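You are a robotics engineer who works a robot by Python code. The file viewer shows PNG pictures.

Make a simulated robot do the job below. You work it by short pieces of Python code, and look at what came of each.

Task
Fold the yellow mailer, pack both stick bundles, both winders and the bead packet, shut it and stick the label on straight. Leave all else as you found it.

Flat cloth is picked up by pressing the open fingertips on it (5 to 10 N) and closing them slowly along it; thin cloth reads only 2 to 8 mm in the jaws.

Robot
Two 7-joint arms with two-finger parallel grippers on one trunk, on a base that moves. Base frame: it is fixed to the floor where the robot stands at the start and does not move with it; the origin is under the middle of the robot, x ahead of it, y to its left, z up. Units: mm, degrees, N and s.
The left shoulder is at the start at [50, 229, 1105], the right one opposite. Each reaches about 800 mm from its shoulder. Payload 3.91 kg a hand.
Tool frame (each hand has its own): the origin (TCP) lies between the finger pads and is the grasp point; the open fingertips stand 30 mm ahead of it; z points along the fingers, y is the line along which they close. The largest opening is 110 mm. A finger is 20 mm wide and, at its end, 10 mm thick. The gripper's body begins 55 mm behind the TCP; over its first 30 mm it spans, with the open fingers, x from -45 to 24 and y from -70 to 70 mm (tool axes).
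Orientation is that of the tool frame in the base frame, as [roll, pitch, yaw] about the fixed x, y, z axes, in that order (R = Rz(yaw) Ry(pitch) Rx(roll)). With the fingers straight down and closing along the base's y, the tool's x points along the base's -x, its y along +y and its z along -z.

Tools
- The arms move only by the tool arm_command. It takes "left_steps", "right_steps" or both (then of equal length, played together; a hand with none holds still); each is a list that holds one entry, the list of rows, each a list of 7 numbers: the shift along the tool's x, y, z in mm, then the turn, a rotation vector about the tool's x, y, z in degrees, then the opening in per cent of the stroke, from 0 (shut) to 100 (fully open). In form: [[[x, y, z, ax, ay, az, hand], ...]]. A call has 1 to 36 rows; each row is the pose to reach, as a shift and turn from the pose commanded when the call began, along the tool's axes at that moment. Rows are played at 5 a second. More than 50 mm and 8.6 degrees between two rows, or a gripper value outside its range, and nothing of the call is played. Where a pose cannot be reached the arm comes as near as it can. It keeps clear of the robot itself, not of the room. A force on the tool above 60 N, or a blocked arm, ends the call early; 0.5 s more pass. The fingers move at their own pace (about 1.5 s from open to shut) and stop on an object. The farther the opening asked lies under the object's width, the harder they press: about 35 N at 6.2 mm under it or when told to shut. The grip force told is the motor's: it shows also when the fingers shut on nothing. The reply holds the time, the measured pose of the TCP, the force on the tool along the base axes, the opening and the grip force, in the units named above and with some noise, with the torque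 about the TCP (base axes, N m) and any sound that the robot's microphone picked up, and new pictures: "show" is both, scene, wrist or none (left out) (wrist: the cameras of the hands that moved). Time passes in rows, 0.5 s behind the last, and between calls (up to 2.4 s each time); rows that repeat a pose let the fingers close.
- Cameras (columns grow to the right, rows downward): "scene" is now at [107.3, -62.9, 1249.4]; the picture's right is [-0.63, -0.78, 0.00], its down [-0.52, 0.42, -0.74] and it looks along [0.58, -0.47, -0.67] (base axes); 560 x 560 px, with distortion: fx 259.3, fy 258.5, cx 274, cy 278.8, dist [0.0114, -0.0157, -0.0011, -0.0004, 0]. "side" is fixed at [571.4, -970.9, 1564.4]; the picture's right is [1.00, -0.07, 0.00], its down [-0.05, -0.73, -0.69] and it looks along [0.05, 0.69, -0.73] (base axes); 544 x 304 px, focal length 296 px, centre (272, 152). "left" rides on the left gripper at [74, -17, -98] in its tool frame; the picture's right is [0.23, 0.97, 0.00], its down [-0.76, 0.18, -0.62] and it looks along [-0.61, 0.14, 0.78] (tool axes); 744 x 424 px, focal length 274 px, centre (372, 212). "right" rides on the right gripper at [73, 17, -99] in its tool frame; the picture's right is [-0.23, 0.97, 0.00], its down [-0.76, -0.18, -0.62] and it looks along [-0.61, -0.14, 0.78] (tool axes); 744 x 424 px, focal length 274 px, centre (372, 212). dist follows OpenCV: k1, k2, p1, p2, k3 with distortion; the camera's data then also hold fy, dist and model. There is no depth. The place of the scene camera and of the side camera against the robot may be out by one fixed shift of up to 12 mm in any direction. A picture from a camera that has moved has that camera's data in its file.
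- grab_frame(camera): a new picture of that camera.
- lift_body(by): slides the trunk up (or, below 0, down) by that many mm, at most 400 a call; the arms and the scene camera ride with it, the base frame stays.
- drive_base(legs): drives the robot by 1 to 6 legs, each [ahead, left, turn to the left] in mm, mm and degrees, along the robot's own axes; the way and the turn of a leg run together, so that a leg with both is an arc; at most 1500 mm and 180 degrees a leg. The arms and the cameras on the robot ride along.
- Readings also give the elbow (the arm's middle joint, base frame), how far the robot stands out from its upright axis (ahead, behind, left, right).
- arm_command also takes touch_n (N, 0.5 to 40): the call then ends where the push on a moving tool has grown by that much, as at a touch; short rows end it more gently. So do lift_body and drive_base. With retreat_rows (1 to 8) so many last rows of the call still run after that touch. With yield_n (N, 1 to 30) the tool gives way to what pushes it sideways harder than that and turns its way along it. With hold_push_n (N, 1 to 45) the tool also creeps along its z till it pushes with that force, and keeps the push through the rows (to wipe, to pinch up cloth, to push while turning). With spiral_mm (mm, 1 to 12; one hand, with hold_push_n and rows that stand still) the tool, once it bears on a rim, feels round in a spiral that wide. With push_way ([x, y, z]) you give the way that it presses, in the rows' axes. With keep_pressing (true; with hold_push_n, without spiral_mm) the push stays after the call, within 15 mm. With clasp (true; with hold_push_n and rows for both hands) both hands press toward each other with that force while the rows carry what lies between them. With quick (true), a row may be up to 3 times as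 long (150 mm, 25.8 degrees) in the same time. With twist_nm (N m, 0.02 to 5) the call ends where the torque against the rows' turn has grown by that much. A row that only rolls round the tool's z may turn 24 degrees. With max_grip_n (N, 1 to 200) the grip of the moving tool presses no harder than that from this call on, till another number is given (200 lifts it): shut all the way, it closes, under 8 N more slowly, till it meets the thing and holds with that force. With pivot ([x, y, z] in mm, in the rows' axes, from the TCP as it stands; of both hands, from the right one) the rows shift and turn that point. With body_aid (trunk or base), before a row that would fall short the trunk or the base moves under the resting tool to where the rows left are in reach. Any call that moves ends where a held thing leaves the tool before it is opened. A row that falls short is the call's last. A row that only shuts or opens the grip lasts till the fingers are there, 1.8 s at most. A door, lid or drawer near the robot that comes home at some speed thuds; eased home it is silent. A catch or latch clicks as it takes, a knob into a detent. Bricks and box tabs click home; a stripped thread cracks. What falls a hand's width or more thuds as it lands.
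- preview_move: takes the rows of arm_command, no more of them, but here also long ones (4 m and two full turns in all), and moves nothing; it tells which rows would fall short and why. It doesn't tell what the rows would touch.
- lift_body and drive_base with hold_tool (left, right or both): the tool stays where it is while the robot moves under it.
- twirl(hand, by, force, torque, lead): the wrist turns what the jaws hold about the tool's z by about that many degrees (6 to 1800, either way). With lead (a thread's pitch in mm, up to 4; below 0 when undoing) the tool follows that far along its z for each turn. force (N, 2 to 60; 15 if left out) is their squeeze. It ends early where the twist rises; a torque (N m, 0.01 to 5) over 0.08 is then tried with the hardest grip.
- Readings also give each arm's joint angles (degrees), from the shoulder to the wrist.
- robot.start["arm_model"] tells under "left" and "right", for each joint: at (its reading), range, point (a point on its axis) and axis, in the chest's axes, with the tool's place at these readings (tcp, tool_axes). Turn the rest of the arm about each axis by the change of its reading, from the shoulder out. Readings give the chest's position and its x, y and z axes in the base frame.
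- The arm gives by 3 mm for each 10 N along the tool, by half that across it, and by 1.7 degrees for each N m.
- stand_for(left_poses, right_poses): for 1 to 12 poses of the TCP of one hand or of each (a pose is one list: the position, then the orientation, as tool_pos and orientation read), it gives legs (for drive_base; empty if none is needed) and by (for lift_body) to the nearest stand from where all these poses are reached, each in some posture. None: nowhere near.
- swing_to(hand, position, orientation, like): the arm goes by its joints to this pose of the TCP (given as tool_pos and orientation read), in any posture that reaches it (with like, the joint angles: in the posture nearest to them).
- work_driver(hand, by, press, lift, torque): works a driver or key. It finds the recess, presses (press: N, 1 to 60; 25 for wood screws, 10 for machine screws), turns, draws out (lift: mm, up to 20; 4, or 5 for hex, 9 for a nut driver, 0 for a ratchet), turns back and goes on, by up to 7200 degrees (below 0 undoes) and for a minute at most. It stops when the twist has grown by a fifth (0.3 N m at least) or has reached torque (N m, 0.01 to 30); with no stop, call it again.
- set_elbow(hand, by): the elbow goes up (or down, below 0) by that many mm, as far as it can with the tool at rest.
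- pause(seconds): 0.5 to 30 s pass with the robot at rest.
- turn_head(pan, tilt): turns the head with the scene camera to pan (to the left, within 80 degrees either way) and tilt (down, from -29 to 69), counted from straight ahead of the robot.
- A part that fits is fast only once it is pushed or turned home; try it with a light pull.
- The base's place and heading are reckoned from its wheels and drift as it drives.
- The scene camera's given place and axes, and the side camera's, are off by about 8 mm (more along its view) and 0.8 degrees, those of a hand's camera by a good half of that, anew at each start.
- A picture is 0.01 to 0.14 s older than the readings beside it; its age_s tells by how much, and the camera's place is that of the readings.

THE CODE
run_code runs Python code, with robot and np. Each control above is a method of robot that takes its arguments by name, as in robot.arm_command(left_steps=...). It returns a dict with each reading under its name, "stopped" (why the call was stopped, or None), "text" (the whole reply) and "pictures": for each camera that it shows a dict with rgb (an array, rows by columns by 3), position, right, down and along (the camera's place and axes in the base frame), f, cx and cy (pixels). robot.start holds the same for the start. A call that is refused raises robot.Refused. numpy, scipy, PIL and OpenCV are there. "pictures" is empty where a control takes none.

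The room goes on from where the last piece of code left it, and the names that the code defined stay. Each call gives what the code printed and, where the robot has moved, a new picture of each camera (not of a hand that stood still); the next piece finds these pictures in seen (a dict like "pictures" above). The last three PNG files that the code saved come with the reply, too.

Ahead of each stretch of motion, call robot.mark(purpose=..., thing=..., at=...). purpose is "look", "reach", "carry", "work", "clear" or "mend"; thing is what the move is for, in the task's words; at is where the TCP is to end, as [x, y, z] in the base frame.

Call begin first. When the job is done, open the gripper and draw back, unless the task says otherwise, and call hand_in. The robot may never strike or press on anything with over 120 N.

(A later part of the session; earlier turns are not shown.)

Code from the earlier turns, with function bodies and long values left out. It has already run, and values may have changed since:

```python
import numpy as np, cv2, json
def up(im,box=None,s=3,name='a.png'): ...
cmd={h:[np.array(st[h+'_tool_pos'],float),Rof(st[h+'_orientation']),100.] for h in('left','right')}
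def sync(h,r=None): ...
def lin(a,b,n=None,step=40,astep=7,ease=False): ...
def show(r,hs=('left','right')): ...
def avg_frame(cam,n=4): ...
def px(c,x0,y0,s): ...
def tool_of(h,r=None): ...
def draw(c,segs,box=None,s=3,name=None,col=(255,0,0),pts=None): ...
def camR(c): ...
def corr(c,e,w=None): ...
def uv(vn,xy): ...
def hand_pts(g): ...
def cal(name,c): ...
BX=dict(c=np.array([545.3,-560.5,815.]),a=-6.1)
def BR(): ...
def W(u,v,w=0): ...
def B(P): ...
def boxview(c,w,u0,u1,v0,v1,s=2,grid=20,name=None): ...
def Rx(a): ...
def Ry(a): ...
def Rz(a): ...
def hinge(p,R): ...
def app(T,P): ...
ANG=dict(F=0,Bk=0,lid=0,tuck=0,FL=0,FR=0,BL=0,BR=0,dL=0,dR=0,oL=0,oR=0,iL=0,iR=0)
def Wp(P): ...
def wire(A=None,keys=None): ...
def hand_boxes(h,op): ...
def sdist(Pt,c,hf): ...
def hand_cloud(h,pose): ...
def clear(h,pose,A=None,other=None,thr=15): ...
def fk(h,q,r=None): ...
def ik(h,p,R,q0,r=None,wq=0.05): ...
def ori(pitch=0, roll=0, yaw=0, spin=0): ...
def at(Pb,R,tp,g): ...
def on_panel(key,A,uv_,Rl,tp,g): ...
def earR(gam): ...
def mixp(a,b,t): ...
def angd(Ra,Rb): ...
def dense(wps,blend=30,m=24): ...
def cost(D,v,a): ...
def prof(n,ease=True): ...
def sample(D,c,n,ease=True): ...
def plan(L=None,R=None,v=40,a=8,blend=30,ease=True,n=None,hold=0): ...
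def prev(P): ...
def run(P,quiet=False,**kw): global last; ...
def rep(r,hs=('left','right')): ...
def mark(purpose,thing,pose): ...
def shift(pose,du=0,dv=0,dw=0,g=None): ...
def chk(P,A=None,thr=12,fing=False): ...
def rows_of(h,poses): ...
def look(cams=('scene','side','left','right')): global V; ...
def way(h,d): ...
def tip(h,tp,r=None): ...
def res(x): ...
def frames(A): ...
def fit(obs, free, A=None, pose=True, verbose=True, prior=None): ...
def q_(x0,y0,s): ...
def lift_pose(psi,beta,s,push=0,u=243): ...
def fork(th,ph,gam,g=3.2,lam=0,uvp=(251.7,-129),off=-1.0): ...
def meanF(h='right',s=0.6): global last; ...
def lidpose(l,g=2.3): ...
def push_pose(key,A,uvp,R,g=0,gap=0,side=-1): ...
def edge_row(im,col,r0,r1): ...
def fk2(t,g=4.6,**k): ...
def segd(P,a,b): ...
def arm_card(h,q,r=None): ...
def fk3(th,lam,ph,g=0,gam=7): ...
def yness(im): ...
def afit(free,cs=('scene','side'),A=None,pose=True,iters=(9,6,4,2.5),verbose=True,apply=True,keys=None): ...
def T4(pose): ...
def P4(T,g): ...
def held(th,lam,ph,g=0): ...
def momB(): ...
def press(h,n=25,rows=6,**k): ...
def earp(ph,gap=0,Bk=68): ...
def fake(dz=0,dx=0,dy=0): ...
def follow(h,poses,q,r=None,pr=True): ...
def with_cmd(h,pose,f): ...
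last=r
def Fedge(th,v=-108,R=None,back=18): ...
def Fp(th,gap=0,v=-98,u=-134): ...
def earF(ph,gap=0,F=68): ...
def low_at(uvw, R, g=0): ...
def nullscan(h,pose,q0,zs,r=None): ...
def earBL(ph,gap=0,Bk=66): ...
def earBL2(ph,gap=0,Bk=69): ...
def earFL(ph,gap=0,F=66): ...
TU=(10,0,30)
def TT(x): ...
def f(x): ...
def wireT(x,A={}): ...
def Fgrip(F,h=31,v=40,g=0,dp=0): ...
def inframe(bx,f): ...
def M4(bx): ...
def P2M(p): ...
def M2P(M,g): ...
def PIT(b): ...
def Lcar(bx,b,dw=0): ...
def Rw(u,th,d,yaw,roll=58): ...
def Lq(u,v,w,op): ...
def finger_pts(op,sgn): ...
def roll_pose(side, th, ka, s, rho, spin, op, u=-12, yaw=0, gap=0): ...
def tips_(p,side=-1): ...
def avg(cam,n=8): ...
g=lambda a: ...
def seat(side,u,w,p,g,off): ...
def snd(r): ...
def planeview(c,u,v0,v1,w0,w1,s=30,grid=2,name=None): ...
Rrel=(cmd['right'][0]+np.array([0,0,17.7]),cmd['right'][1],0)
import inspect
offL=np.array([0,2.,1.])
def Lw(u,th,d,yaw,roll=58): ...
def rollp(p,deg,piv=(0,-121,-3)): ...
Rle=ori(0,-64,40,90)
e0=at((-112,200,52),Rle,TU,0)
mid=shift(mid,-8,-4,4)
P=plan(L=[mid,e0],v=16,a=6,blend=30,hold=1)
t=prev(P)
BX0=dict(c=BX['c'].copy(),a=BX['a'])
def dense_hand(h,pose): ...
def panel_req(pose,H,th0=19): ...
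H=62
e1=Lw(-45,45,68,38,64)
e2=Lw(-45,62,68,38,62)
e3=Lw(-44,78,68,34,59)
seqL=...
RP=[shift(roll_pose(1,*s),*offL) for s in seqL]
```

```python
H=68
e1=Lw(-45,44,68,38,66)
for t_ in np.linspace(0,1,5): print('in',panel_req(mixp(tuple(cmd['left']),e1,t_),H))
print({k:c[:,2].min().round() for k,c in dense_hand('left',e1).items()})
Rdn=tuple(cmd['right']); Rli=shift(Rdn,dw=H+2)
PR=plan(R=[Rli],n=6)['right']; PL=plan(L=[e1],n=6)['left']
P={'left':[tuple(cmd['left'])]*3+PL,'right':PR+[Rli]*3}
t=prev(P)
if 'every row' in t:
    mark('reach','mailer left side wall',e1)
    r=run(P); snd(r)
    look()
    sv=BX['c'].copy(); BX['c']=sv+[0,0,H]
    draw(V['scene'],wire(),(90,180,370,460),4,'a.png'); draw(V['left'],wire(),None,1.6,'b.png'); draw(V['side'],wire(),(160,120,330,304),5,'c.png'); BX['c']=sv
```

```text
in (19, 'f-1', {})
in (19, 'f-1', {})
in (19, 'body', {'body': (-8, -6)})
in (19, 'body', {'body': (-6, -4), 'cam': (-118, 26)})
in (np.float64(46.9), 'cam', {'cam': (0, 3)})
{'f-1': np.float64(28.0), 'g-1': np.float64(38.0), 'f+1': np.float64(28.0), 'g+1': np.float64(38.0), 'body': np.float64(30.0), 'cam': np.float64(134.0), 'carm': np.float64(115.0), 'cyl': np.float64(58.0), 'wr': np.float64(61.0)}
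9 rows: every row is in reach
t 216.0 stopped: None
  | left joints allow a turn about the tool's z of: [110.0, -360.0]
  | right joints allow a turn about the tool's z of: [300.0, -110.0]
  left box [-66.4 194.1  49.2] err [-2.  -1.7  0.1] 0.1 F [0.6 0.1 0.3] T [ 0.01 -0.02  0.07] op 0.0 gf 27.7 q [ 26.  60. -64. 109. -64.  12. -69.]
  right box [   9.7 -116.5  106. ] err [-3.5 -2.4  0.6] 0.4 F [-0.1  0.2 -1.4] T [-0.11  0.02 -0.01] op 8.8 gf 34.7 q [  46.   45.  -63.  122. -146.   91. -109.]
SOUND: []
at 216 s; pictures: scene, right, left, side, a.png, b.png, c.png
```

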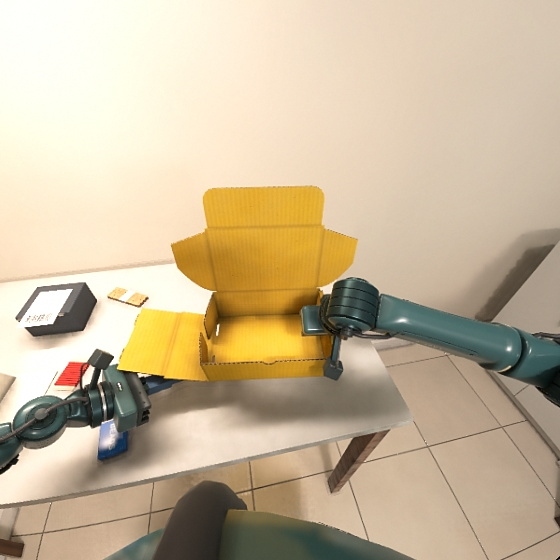

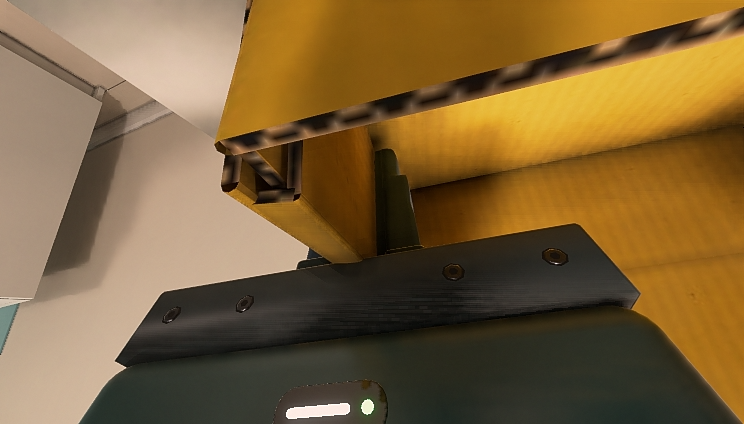

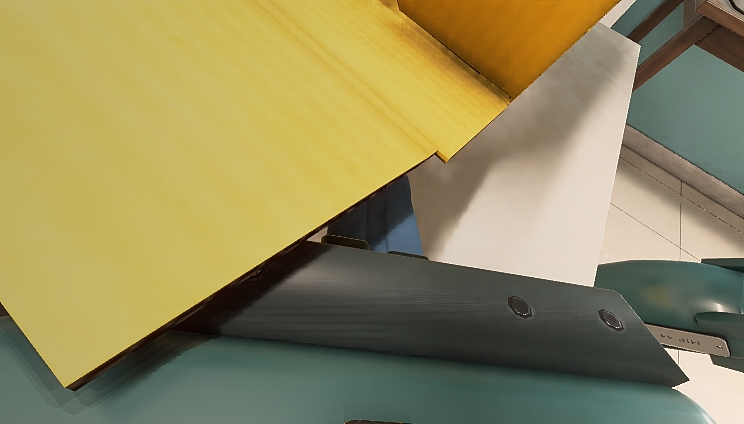

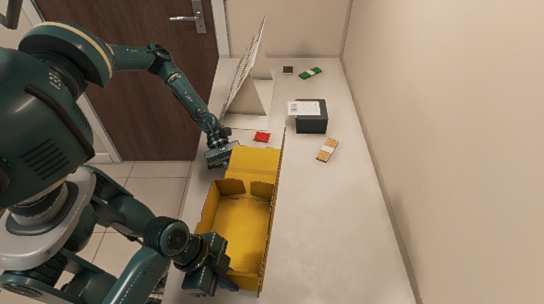

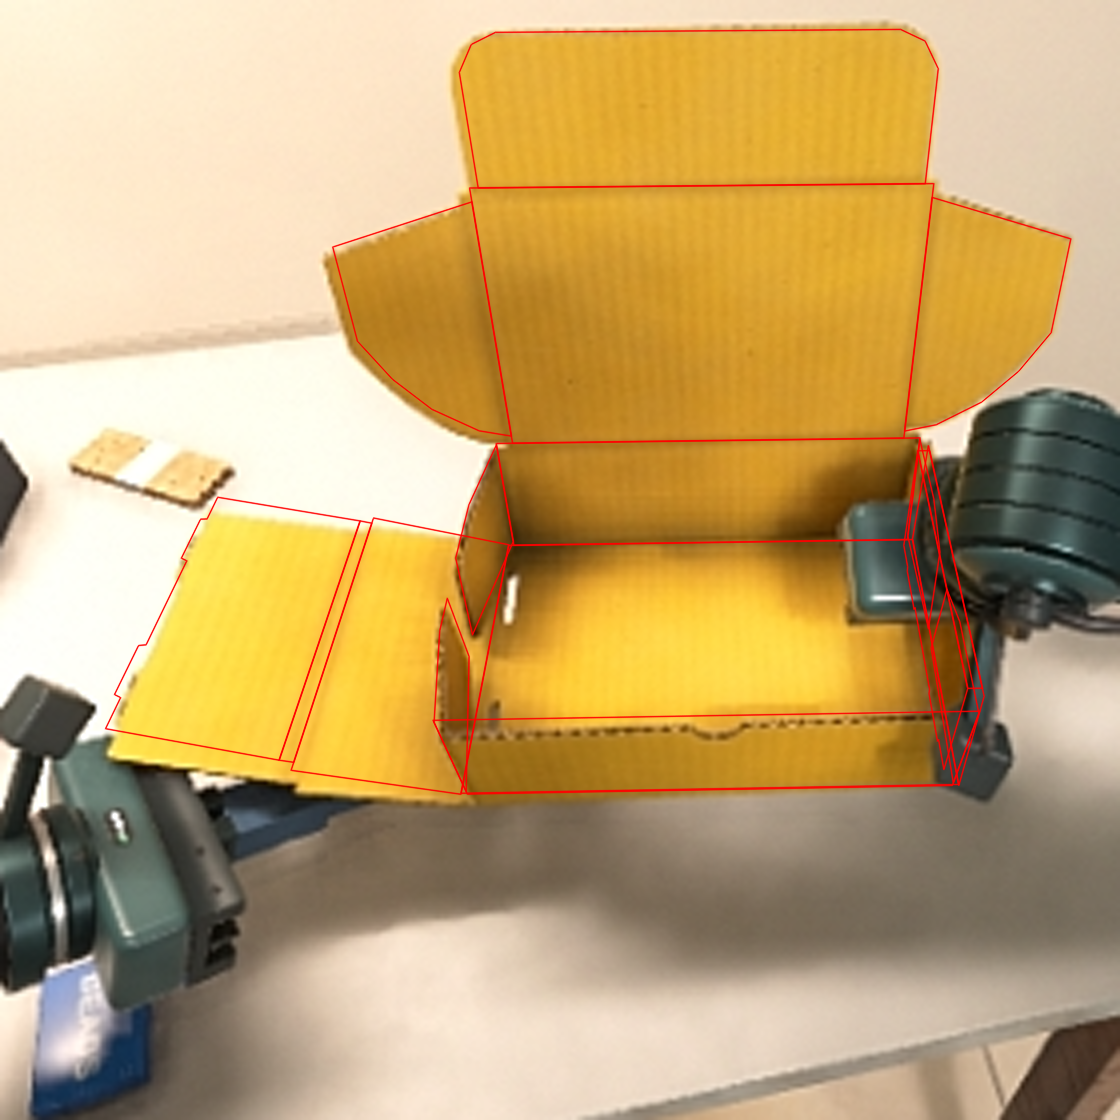

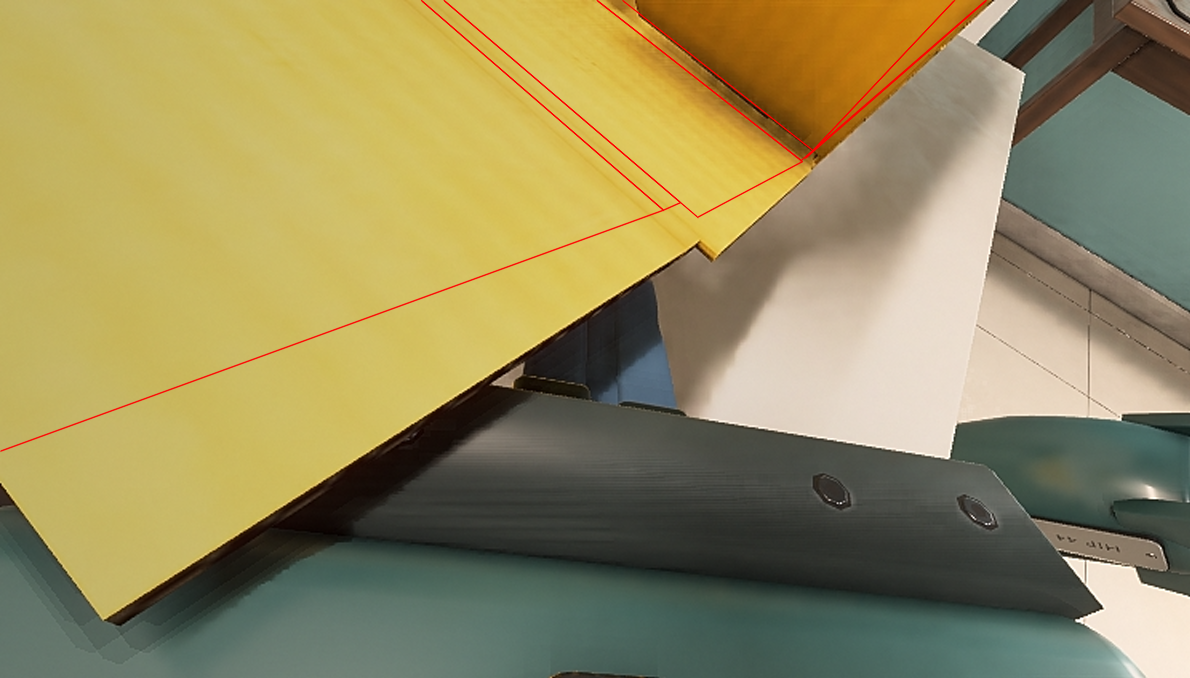

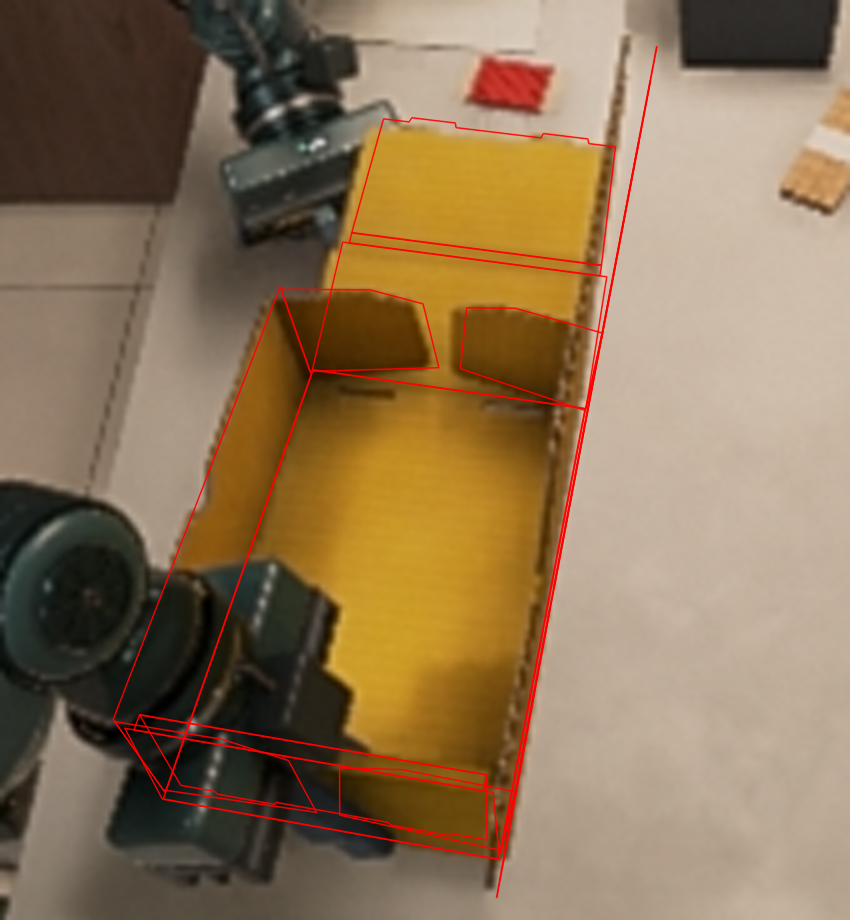

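```python
BX['c']=np.array([511.8,-609.0,822.7]); BX['a']=-12.3
e1b=Lw(-45,46,68,38,66); e2=Lw(-45,62,68,38,63); e3=Lw(-44,78,68,35,59)
PR=plan(R=[shift(Rdn,dw=0.5)],n=9)['right']
PL=[tuple(cmd['left'])]*5+plan(L=[e1b,e2,e3],n=12,blend=8)['left']
P={'left':PL,'right':PR+[PR[-1]]*(len(PL)-len(PR))}
t=prev(P)
if 'every row' in t:
    mark('work','mailer left side wall',e3)
    r=run(P); snd(r)
    look(); ANG.update(oL=78,iL=0)
    draw(V['scene'],wire(),(90,200,370,480),4,'a.png'); draw(V['left'],wire(),None,1.6,'b.png'); draw(V['side'],wire(),(160,120,330,304),5,'c.png')
```

```text
17 rows: every row is in reach
t 219.7 stopped: None
  | left joints allow a turn about the tool's z of: [130.0, -360.0]
  | right joints allow a turn about the tool's z of: [290.0, -110.0]
  left box [-64.  160.7  72.8] err [-2.3 -1.7 -1. ] 0.6 F [ 0.6  2.  -1.1] T [0.07 0.01 0.1 ] op 0.0 gf 26.9 q [  84.   55. -128.  118.  -48.  -11.  -63.]
  right box [  11.5 -116.    39. ] err [-2.  -2.6  3.1] 1.0 F [-1.  -1.   6.3] T [0.37 0.6  0.31] op 8.8 gf 34.5 q [  41.   44.  -67.  115. -152.   81. -109.]
SOUND: []
at 220 s; pictures: scene, right, left, side, a.png, b.png, c.png
```

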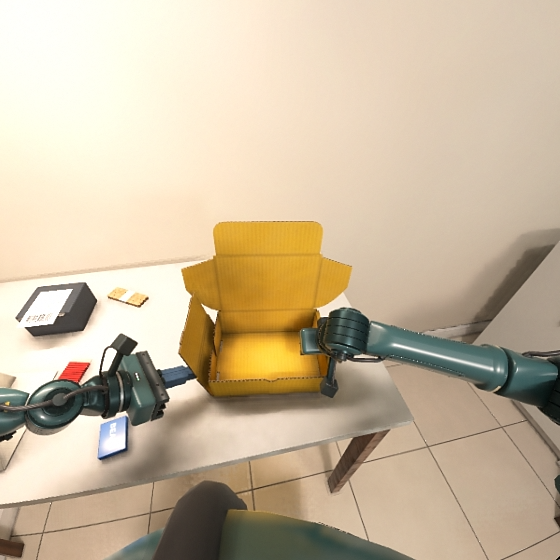

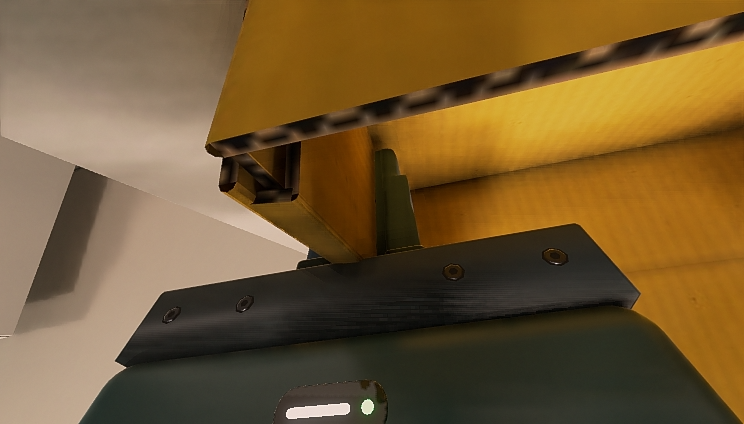

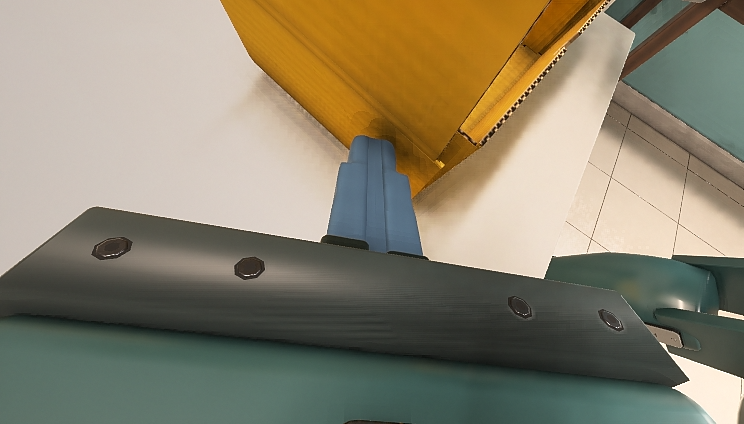

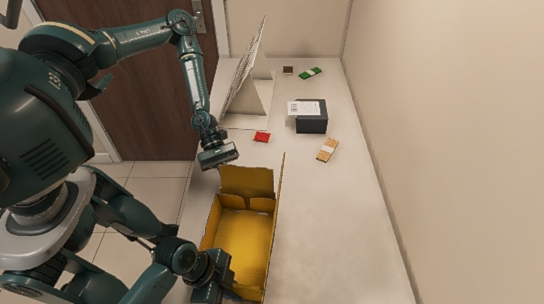

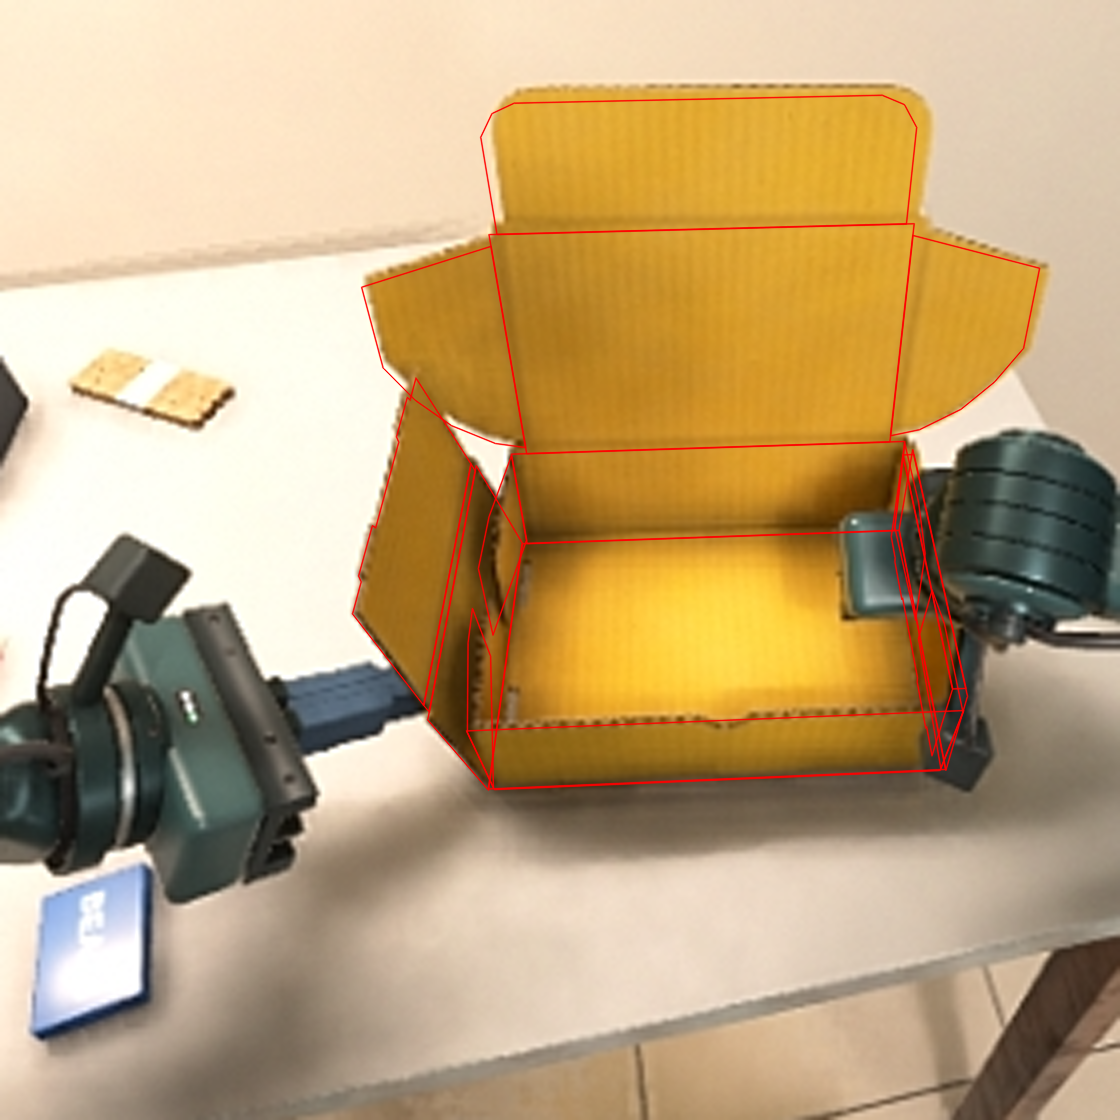

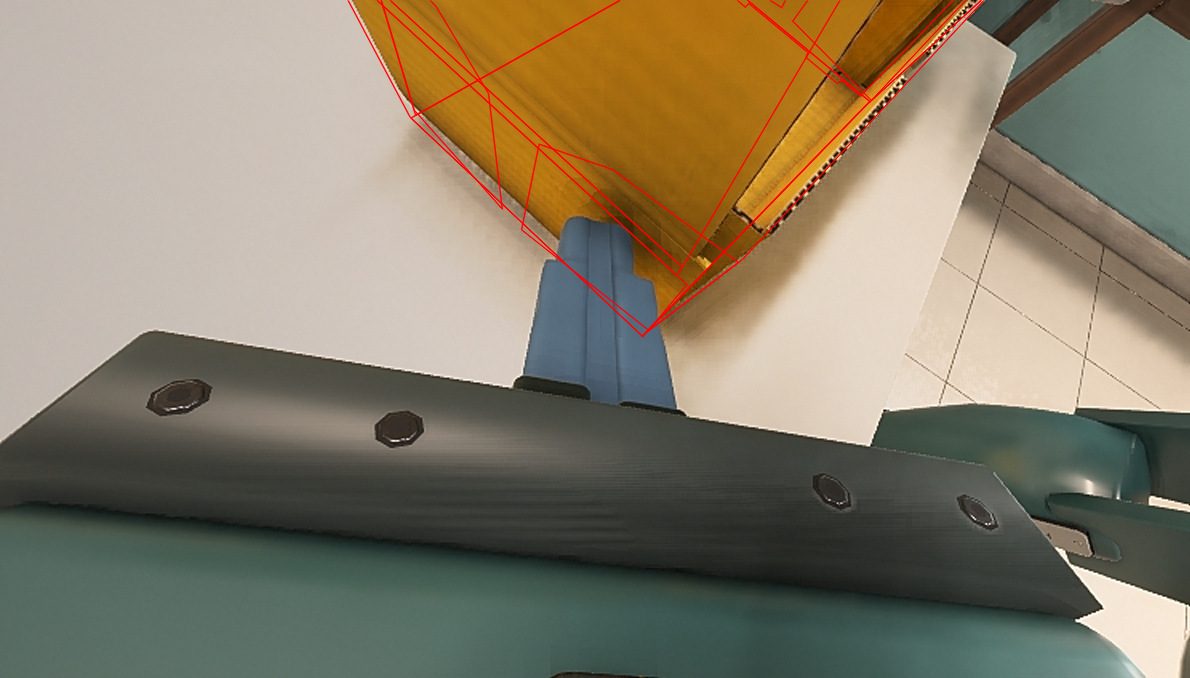

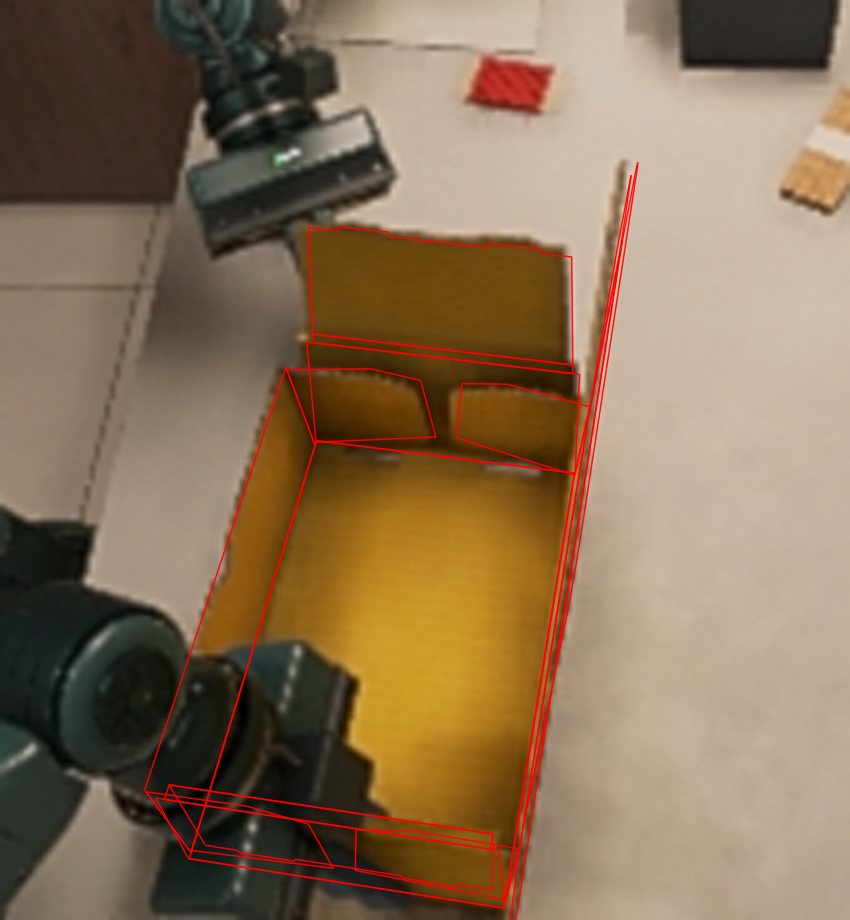

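```python
print(last['left_elbow'],arm_card('left',last['left_joint angles']))
seqL=[(85,0,8,54,72,0,-26,14),(87,8,24,47,48,4,-15,2),(89,20,34,40,26,18,-14),(90,34,39,33,8,44,-14),(90,52,41,28,0,65,-13),(90,75,44,24,0,72,-12),(90,95,46,20,0,64,-12),(90,115,48,14,0,59,-12),(90,133,51,8,0,50,-12),(90,150,52,3,0,38,-12),(90,163,52,0,0,28,-12)]
RP=[shift(roll_pose(1,*s),*offL) for s in seqL]
P=plan(L=RP[:6],v=14,a=7,blend=6)
o=follow('left',P['left'][::2],last['left_joint angles'])
o=follow('left',RP[6:],o[-1][0])
r_=robot.preview_move(left_steps=[rows_of('left',P['left'])]); print(len(P['left']),{k:v for k,v in r_.items() if k!='pictures'})
```

```text
[351.7, -57.3, 1174.6] [242, 155, 179]
[-59. 162.  76.] [  83.   56. -125.  116.  -50.   -6.  -63.] 0.0 elbow [ 350.  -54. 1171.] [243, 150, 174]
[-49. 162.  86.] [  78.   57. -114.  112.  -51.    8.  -73.] 0.1 elbow [ 345.  -51. 1160.] [243, 136, 162]
[-37. 161.  97.] [  77.   55. -108.  107.  -49.   22.  -84.] 0.1 elbow [ 352.  -58. 1158.] [235, 124, 156]
[-28. 160. 105.] [  78.   52. -105.  102.  -49.   32.  -94.] 0.0 elbow [ 362.  -68. 1160.] [225, 117, 157]
[-22. 159. 111.] [  79.   50. -103.   99.  -51.   39. -103.] 0.0 elbow [ 372.  -78. 1162.] [216, 116, 164]
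[-16. 157. 118.] [  81.   47. -102.   96.  -53.   45. -112.] 0.0 elbow [ 382.  -89. 1166.] [208, 118, 173]
[-15. 152. 123.] [  82.   46. -102.   97.  -58.   47. -119.] 0.0 elbow [ 389.  -97. 1173.] [204, 126, 187]
[-14. 147. 126.] [  84.   44. -102.   97.  -63.   49. -126.] 0.0 elbow [ 396. -105. 1180.] [201, 135, 203]
[-14. 143. 126.] [  86.   42. -104.   98.  -68.   51. -132.] 0.0 elbow [ 403. -115. 1187.] [197, 145, 221]
[-13. 133. 116.] [  89.   37. -106.   98.  -74.   52. -134.] 0.0 elbow [ 416. -136. 1195.] [189, 157, 250]
[-12. 121. 109.] [  89.   34. -108.   97.  -77.   53. -130.] 0.0 elbow [ 424. -152. 1198.] [184, 163, 271]
[-12. 110.  98.] [  90.   30. -110.   96.  -80.   54. -126.] 0.0 elbow [ 433. -173. 1200.] [181, 170, 294]
[-12. 106.  85.] [  91.   25. -112.   95.  -83.   56. -121.] 0.0 elbow [ 440. -195. 1204.] [183, 179, 316]
[-12. 104.  74.] [  92.   21. -115.   93.  -86.   59. -117.] 0.0 elbow [ 446. -217. 1207.] [189, 187, 337]
[-12. 106.  65.] [  92.   18. -117.   91.  -87.   61. -115.] 0.0 elbow [ 449. -234. 1208.] [194, 194, 352]
[-12. 110.  60.] [  92.   16. -118.   90.  -88.   63. -114.] 0.0 elbow [ 450. -242. 1209.] [198, 198, 358]
21 {'stopped': None, 'text': 'every row is in reach', 'every row is in reach': ''}
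at 220 s; pictures: scene, side
```

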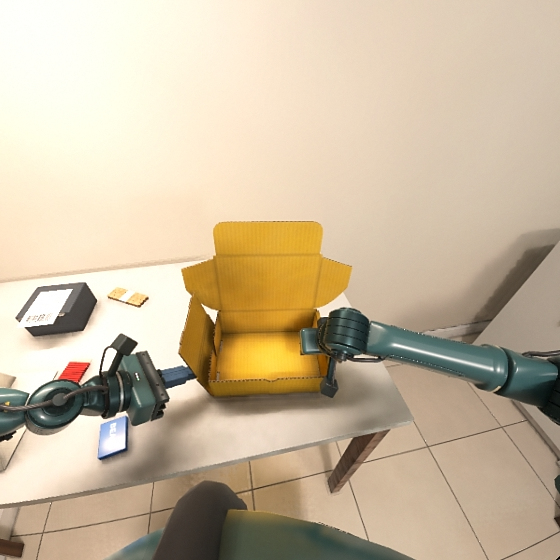

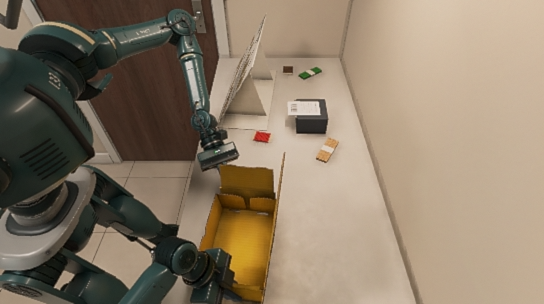

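```python
offL=np.array([1.,0.,2.])
RP=[shift(roll_pose(1,*s),*offL) for s in seqL]
P=plan(L=RP[:7],v=15,a=7.5,blend=6)
t=prev(P)
if 'every row' in t:
    mark('work','mailer left side wall',RP[6])
    r=run(P); snd(r)
    look(); ANG.update(oL=90,iL=95,FL=90,BL=90)
    draw(V['scene'],wire(),(130,200,370,440),4.5,'a.png'); draw(V['left'],wire(),None,1.6,'b.png'); draw(V['side'],wire(),(160,120,330,304),5,'c.png')
```

```text
21 rows: every row is in reach
t 224.3 stopped: None
  | left joints allow a turn about the tool's z of: [40.0, -320.0]
  left box [-11.6 107.1 101.9] err [-0.6 -0.6  2.7] 0.4 F [-0.6  1.2  1.9] T [-0.06  0.02  0.06] op 64.3 gf 0.1 q [  86.   30. -104.   96.  -84.   57. -124.]
  right box [  10.3 -118.2   38.3] err [-3.1 -4.8  2.4] 0.8 F [ 0.5 -1.1  5.5] T [-0.04  0.7   0.  ] op 8.8 gf 34.7 
SOUND: []
at 224 s; pictures: scene, left, side, a.png, b.png, c.png
```

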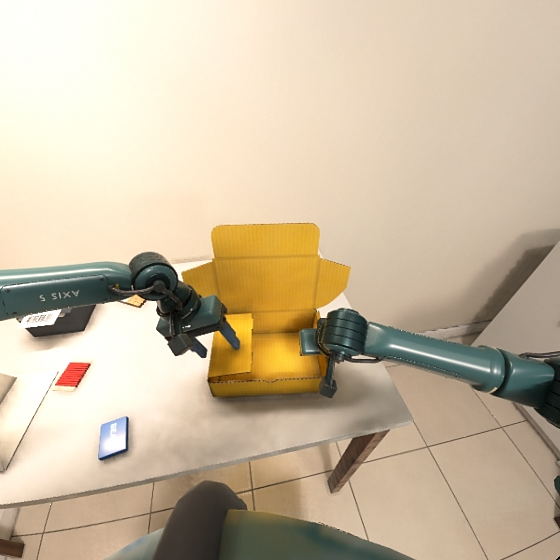

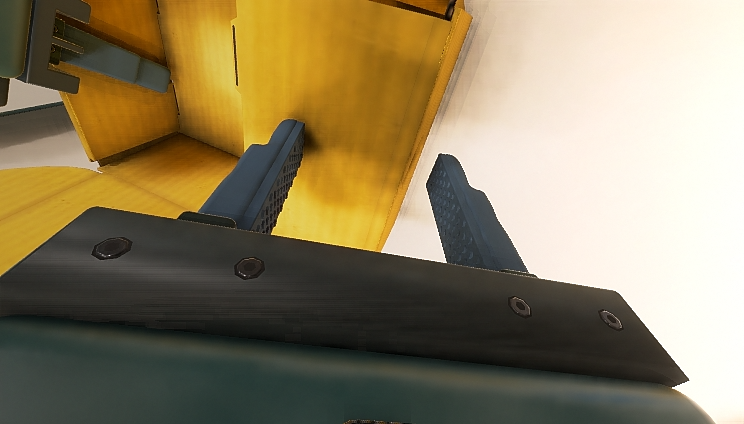

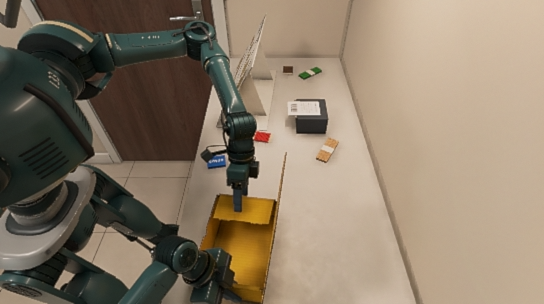

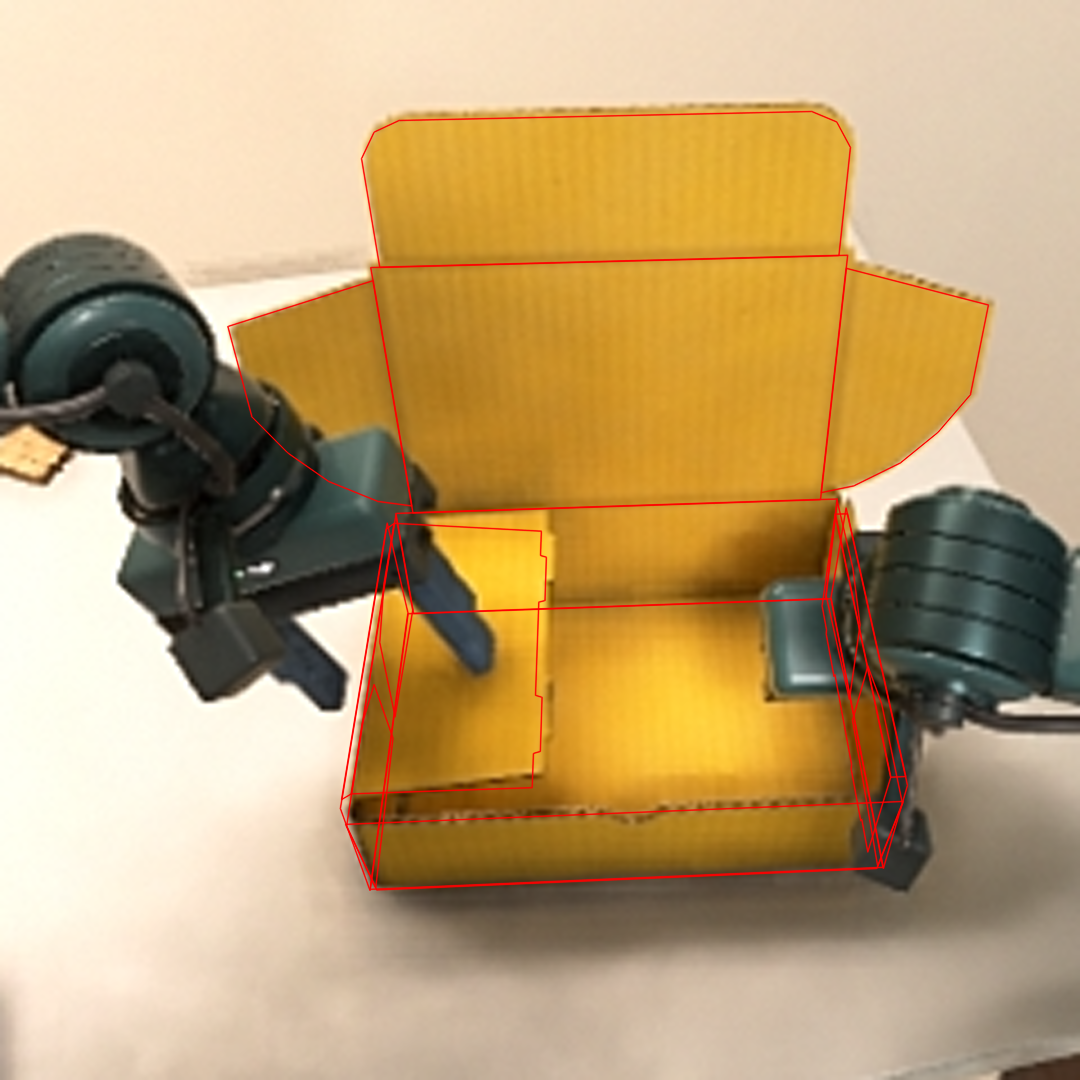

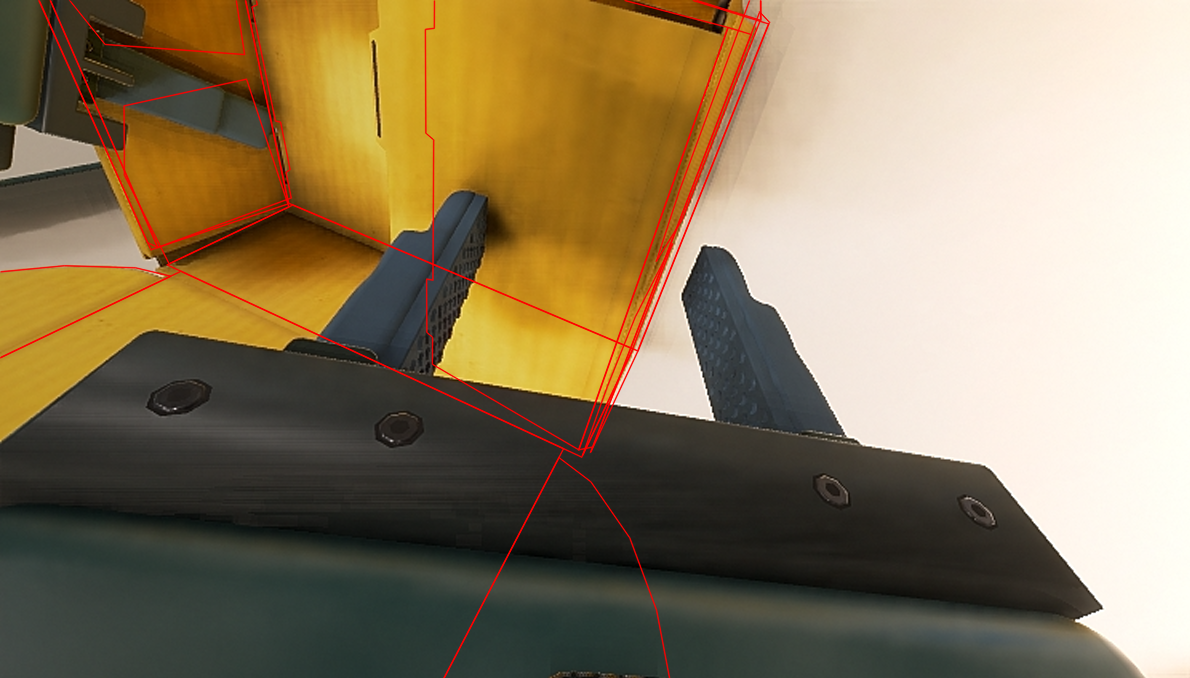

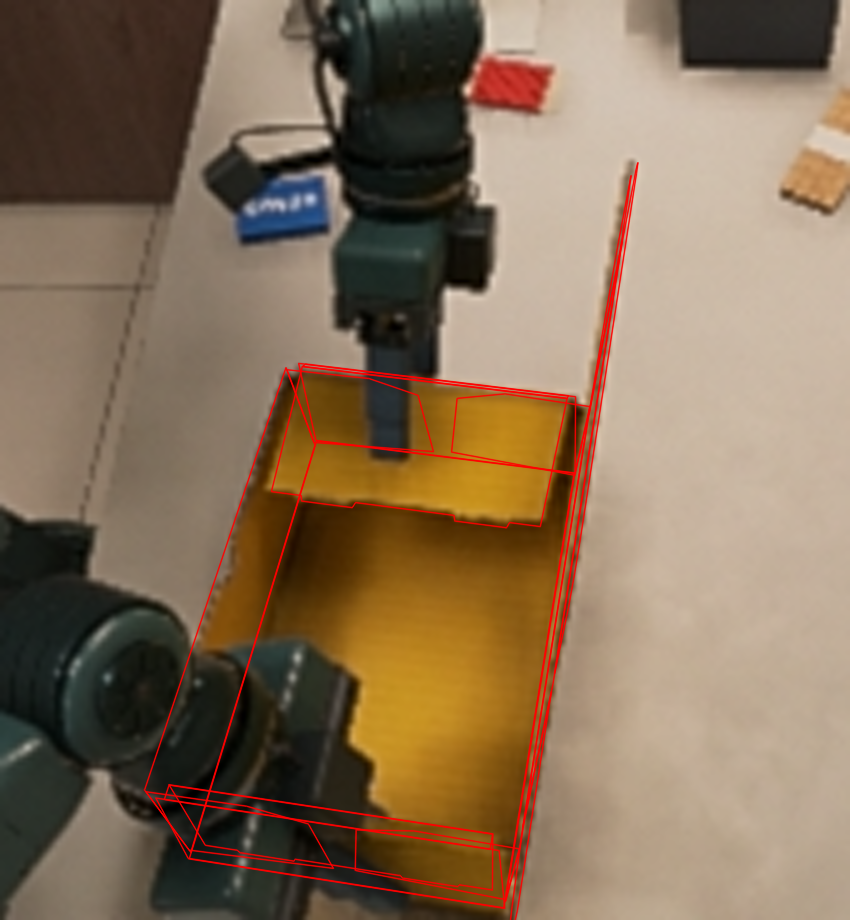

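```python
def roll_pose2(side,th,ka,s,rho,pitch,op,u):
    k='R' if side<0 else 'L'; T=frames({**ANG,'o'+k:th,'i'+k:ka})
    Tk=T['i'+k]; Pp=app(Tk,(u,side*(201+s),-3))[0]
    n=-Tk[:3,2]; Rw_=ori(pitch,-side*rho,0,0); Rb=BR().T@Rw_
    q=finger_pts(op,-side)@Rb.T; d=q@n; wgt=np.exp(-(d-d.min())/1.0); wgt/=wgt.sum()
    sp=wgt@q; sp=sp+n*(d.min()-sp@n); sp[0]=(Rb@[0,0,30])[0]
    return (W(*(Pp-sp)),Rw_,op/1.1)
offL=np.array([1.,-1.,-1.])
seq2=[(90,115,48,14,7,59,-3),(90,133,52,8,15,50,7),(90,150,55,3,23,38,18),(90,163,57,0,29,28,27)]
RQ=[shift(roll_pose2(1,*s),*offL) for s in seq2]
for s,p in zip(seq2,RQ): print(s[:2],tips_(p,1),clear('left',p,{'oL':s[0],'iL':s[1]},Rrel,12))
S1=seat(1,27,23,29,17/1.1,offL); print(tips_(S1,1),clear('left',S1,{'oL':90,'iL':174},Rrel,12))
o=follow('left',RQ+[S1],last['left_joint angles'])
P=plan(L=RQ+[S1],v=10,a=5,blend=5)
t=prev(P)
if 'every row' in t:
    mark('work','mailer left side wall',S1)
    r=run(P); snd(r)
    look(); ANG.update(oL=90,iL=175)
    draw(V['scene'],wire(),(130,200,370,440),4.5,'a.png'); up(V['right']['rgb'],None,1.6,'b.png'); draw(V['side'],wire(),(160,120,330,304),5,'c.png')
```

```text
(90, 115) [array([67. , 62.6]), array([124.3,  48.3])] ['f-1/iL 3']
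(90, 133) [array([71.4, 47.4]), array([120.9,  40.4])] ['f+1/oL 3', 'f-1/iL 3']
(90, 150) [array([80.9, 34.9]), array([118.9,  32.9])] ['f+1/BL 4', 'f+1/oL 1', 'g+1/oL 2', 'g+1/sL 3', 'f-1/iL 4']
(90, 163) [array([91.1, 27.3]), array([119.1,  27.3])] ['f+1/BL 4', 'g+1/BL 4', 'f+1/oL 1', 'g+1/oL 1', 'g+1/sL 1', 'f-1/iL 4']
[array([105.4,  22. ]), array([122.4,  22. ])] ['body/FL 10', 'f+1/oL 4', 'g+1/oL 4', 'body/oL 8', 'g+1/sL 4', 'body/sL 8', 'f-1/iL 0', 'g-1/iL 3', 'body/iL 8']
[ -6. 103.  84.] [  87.   27. -108.   98.  -97.   56. -113.] 0.0 elbow [ 436. -185. 1187.] [173, 170, 318]
[  0. 100.  73.] [  87.   24. -110.  101. -111.   58. -101.] 0.0 elbow [ 440. -200. 1186.] [173, 173, 340]
[  7. 101.  62.] [  85.   22. -113.  102. -125.   61.  -92.] 0.0 elbow [ 443. -213. 1179.] [172, 172, 355]
[ 13. 105.  54.] [  84.   21. -115.  103. -134.   63.  -87.] 0.0 elbow [ 443. -219. 1172.] [170, 170, 360]
[ 13. 114.  48.] [  84.   22. -116.  103. -135.   62.  -87.] 0.0 elbow [ 442. -212. 1170.] [168, 168, 352]
10 rows: every row is in reach
t 226.6 stopped: None
  | left joints allow a turn about the tool's z of: [110.0, -300.0]
  left box [  8.6 106.5  57.5] err [-4.8 -7.4  9.3] 1.5 F [-9.2 -7.8 19.2] T [-0.51  0.25 -0.13] op 19.5 gf 18.7 q [  88.   21. -118.  104. -133.   60.  -84.]
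  right box [  11.7 -119.    37.8] err [-1.7 -5.6  1.9] 1.9 F [6.  0.1 3.7] T [-0.06  1.2  -0.44] op 8.8 gf 34.8 
SOUND: []
at 227 s; pictures: scene, left, side, a.png, b.png, c.png
```

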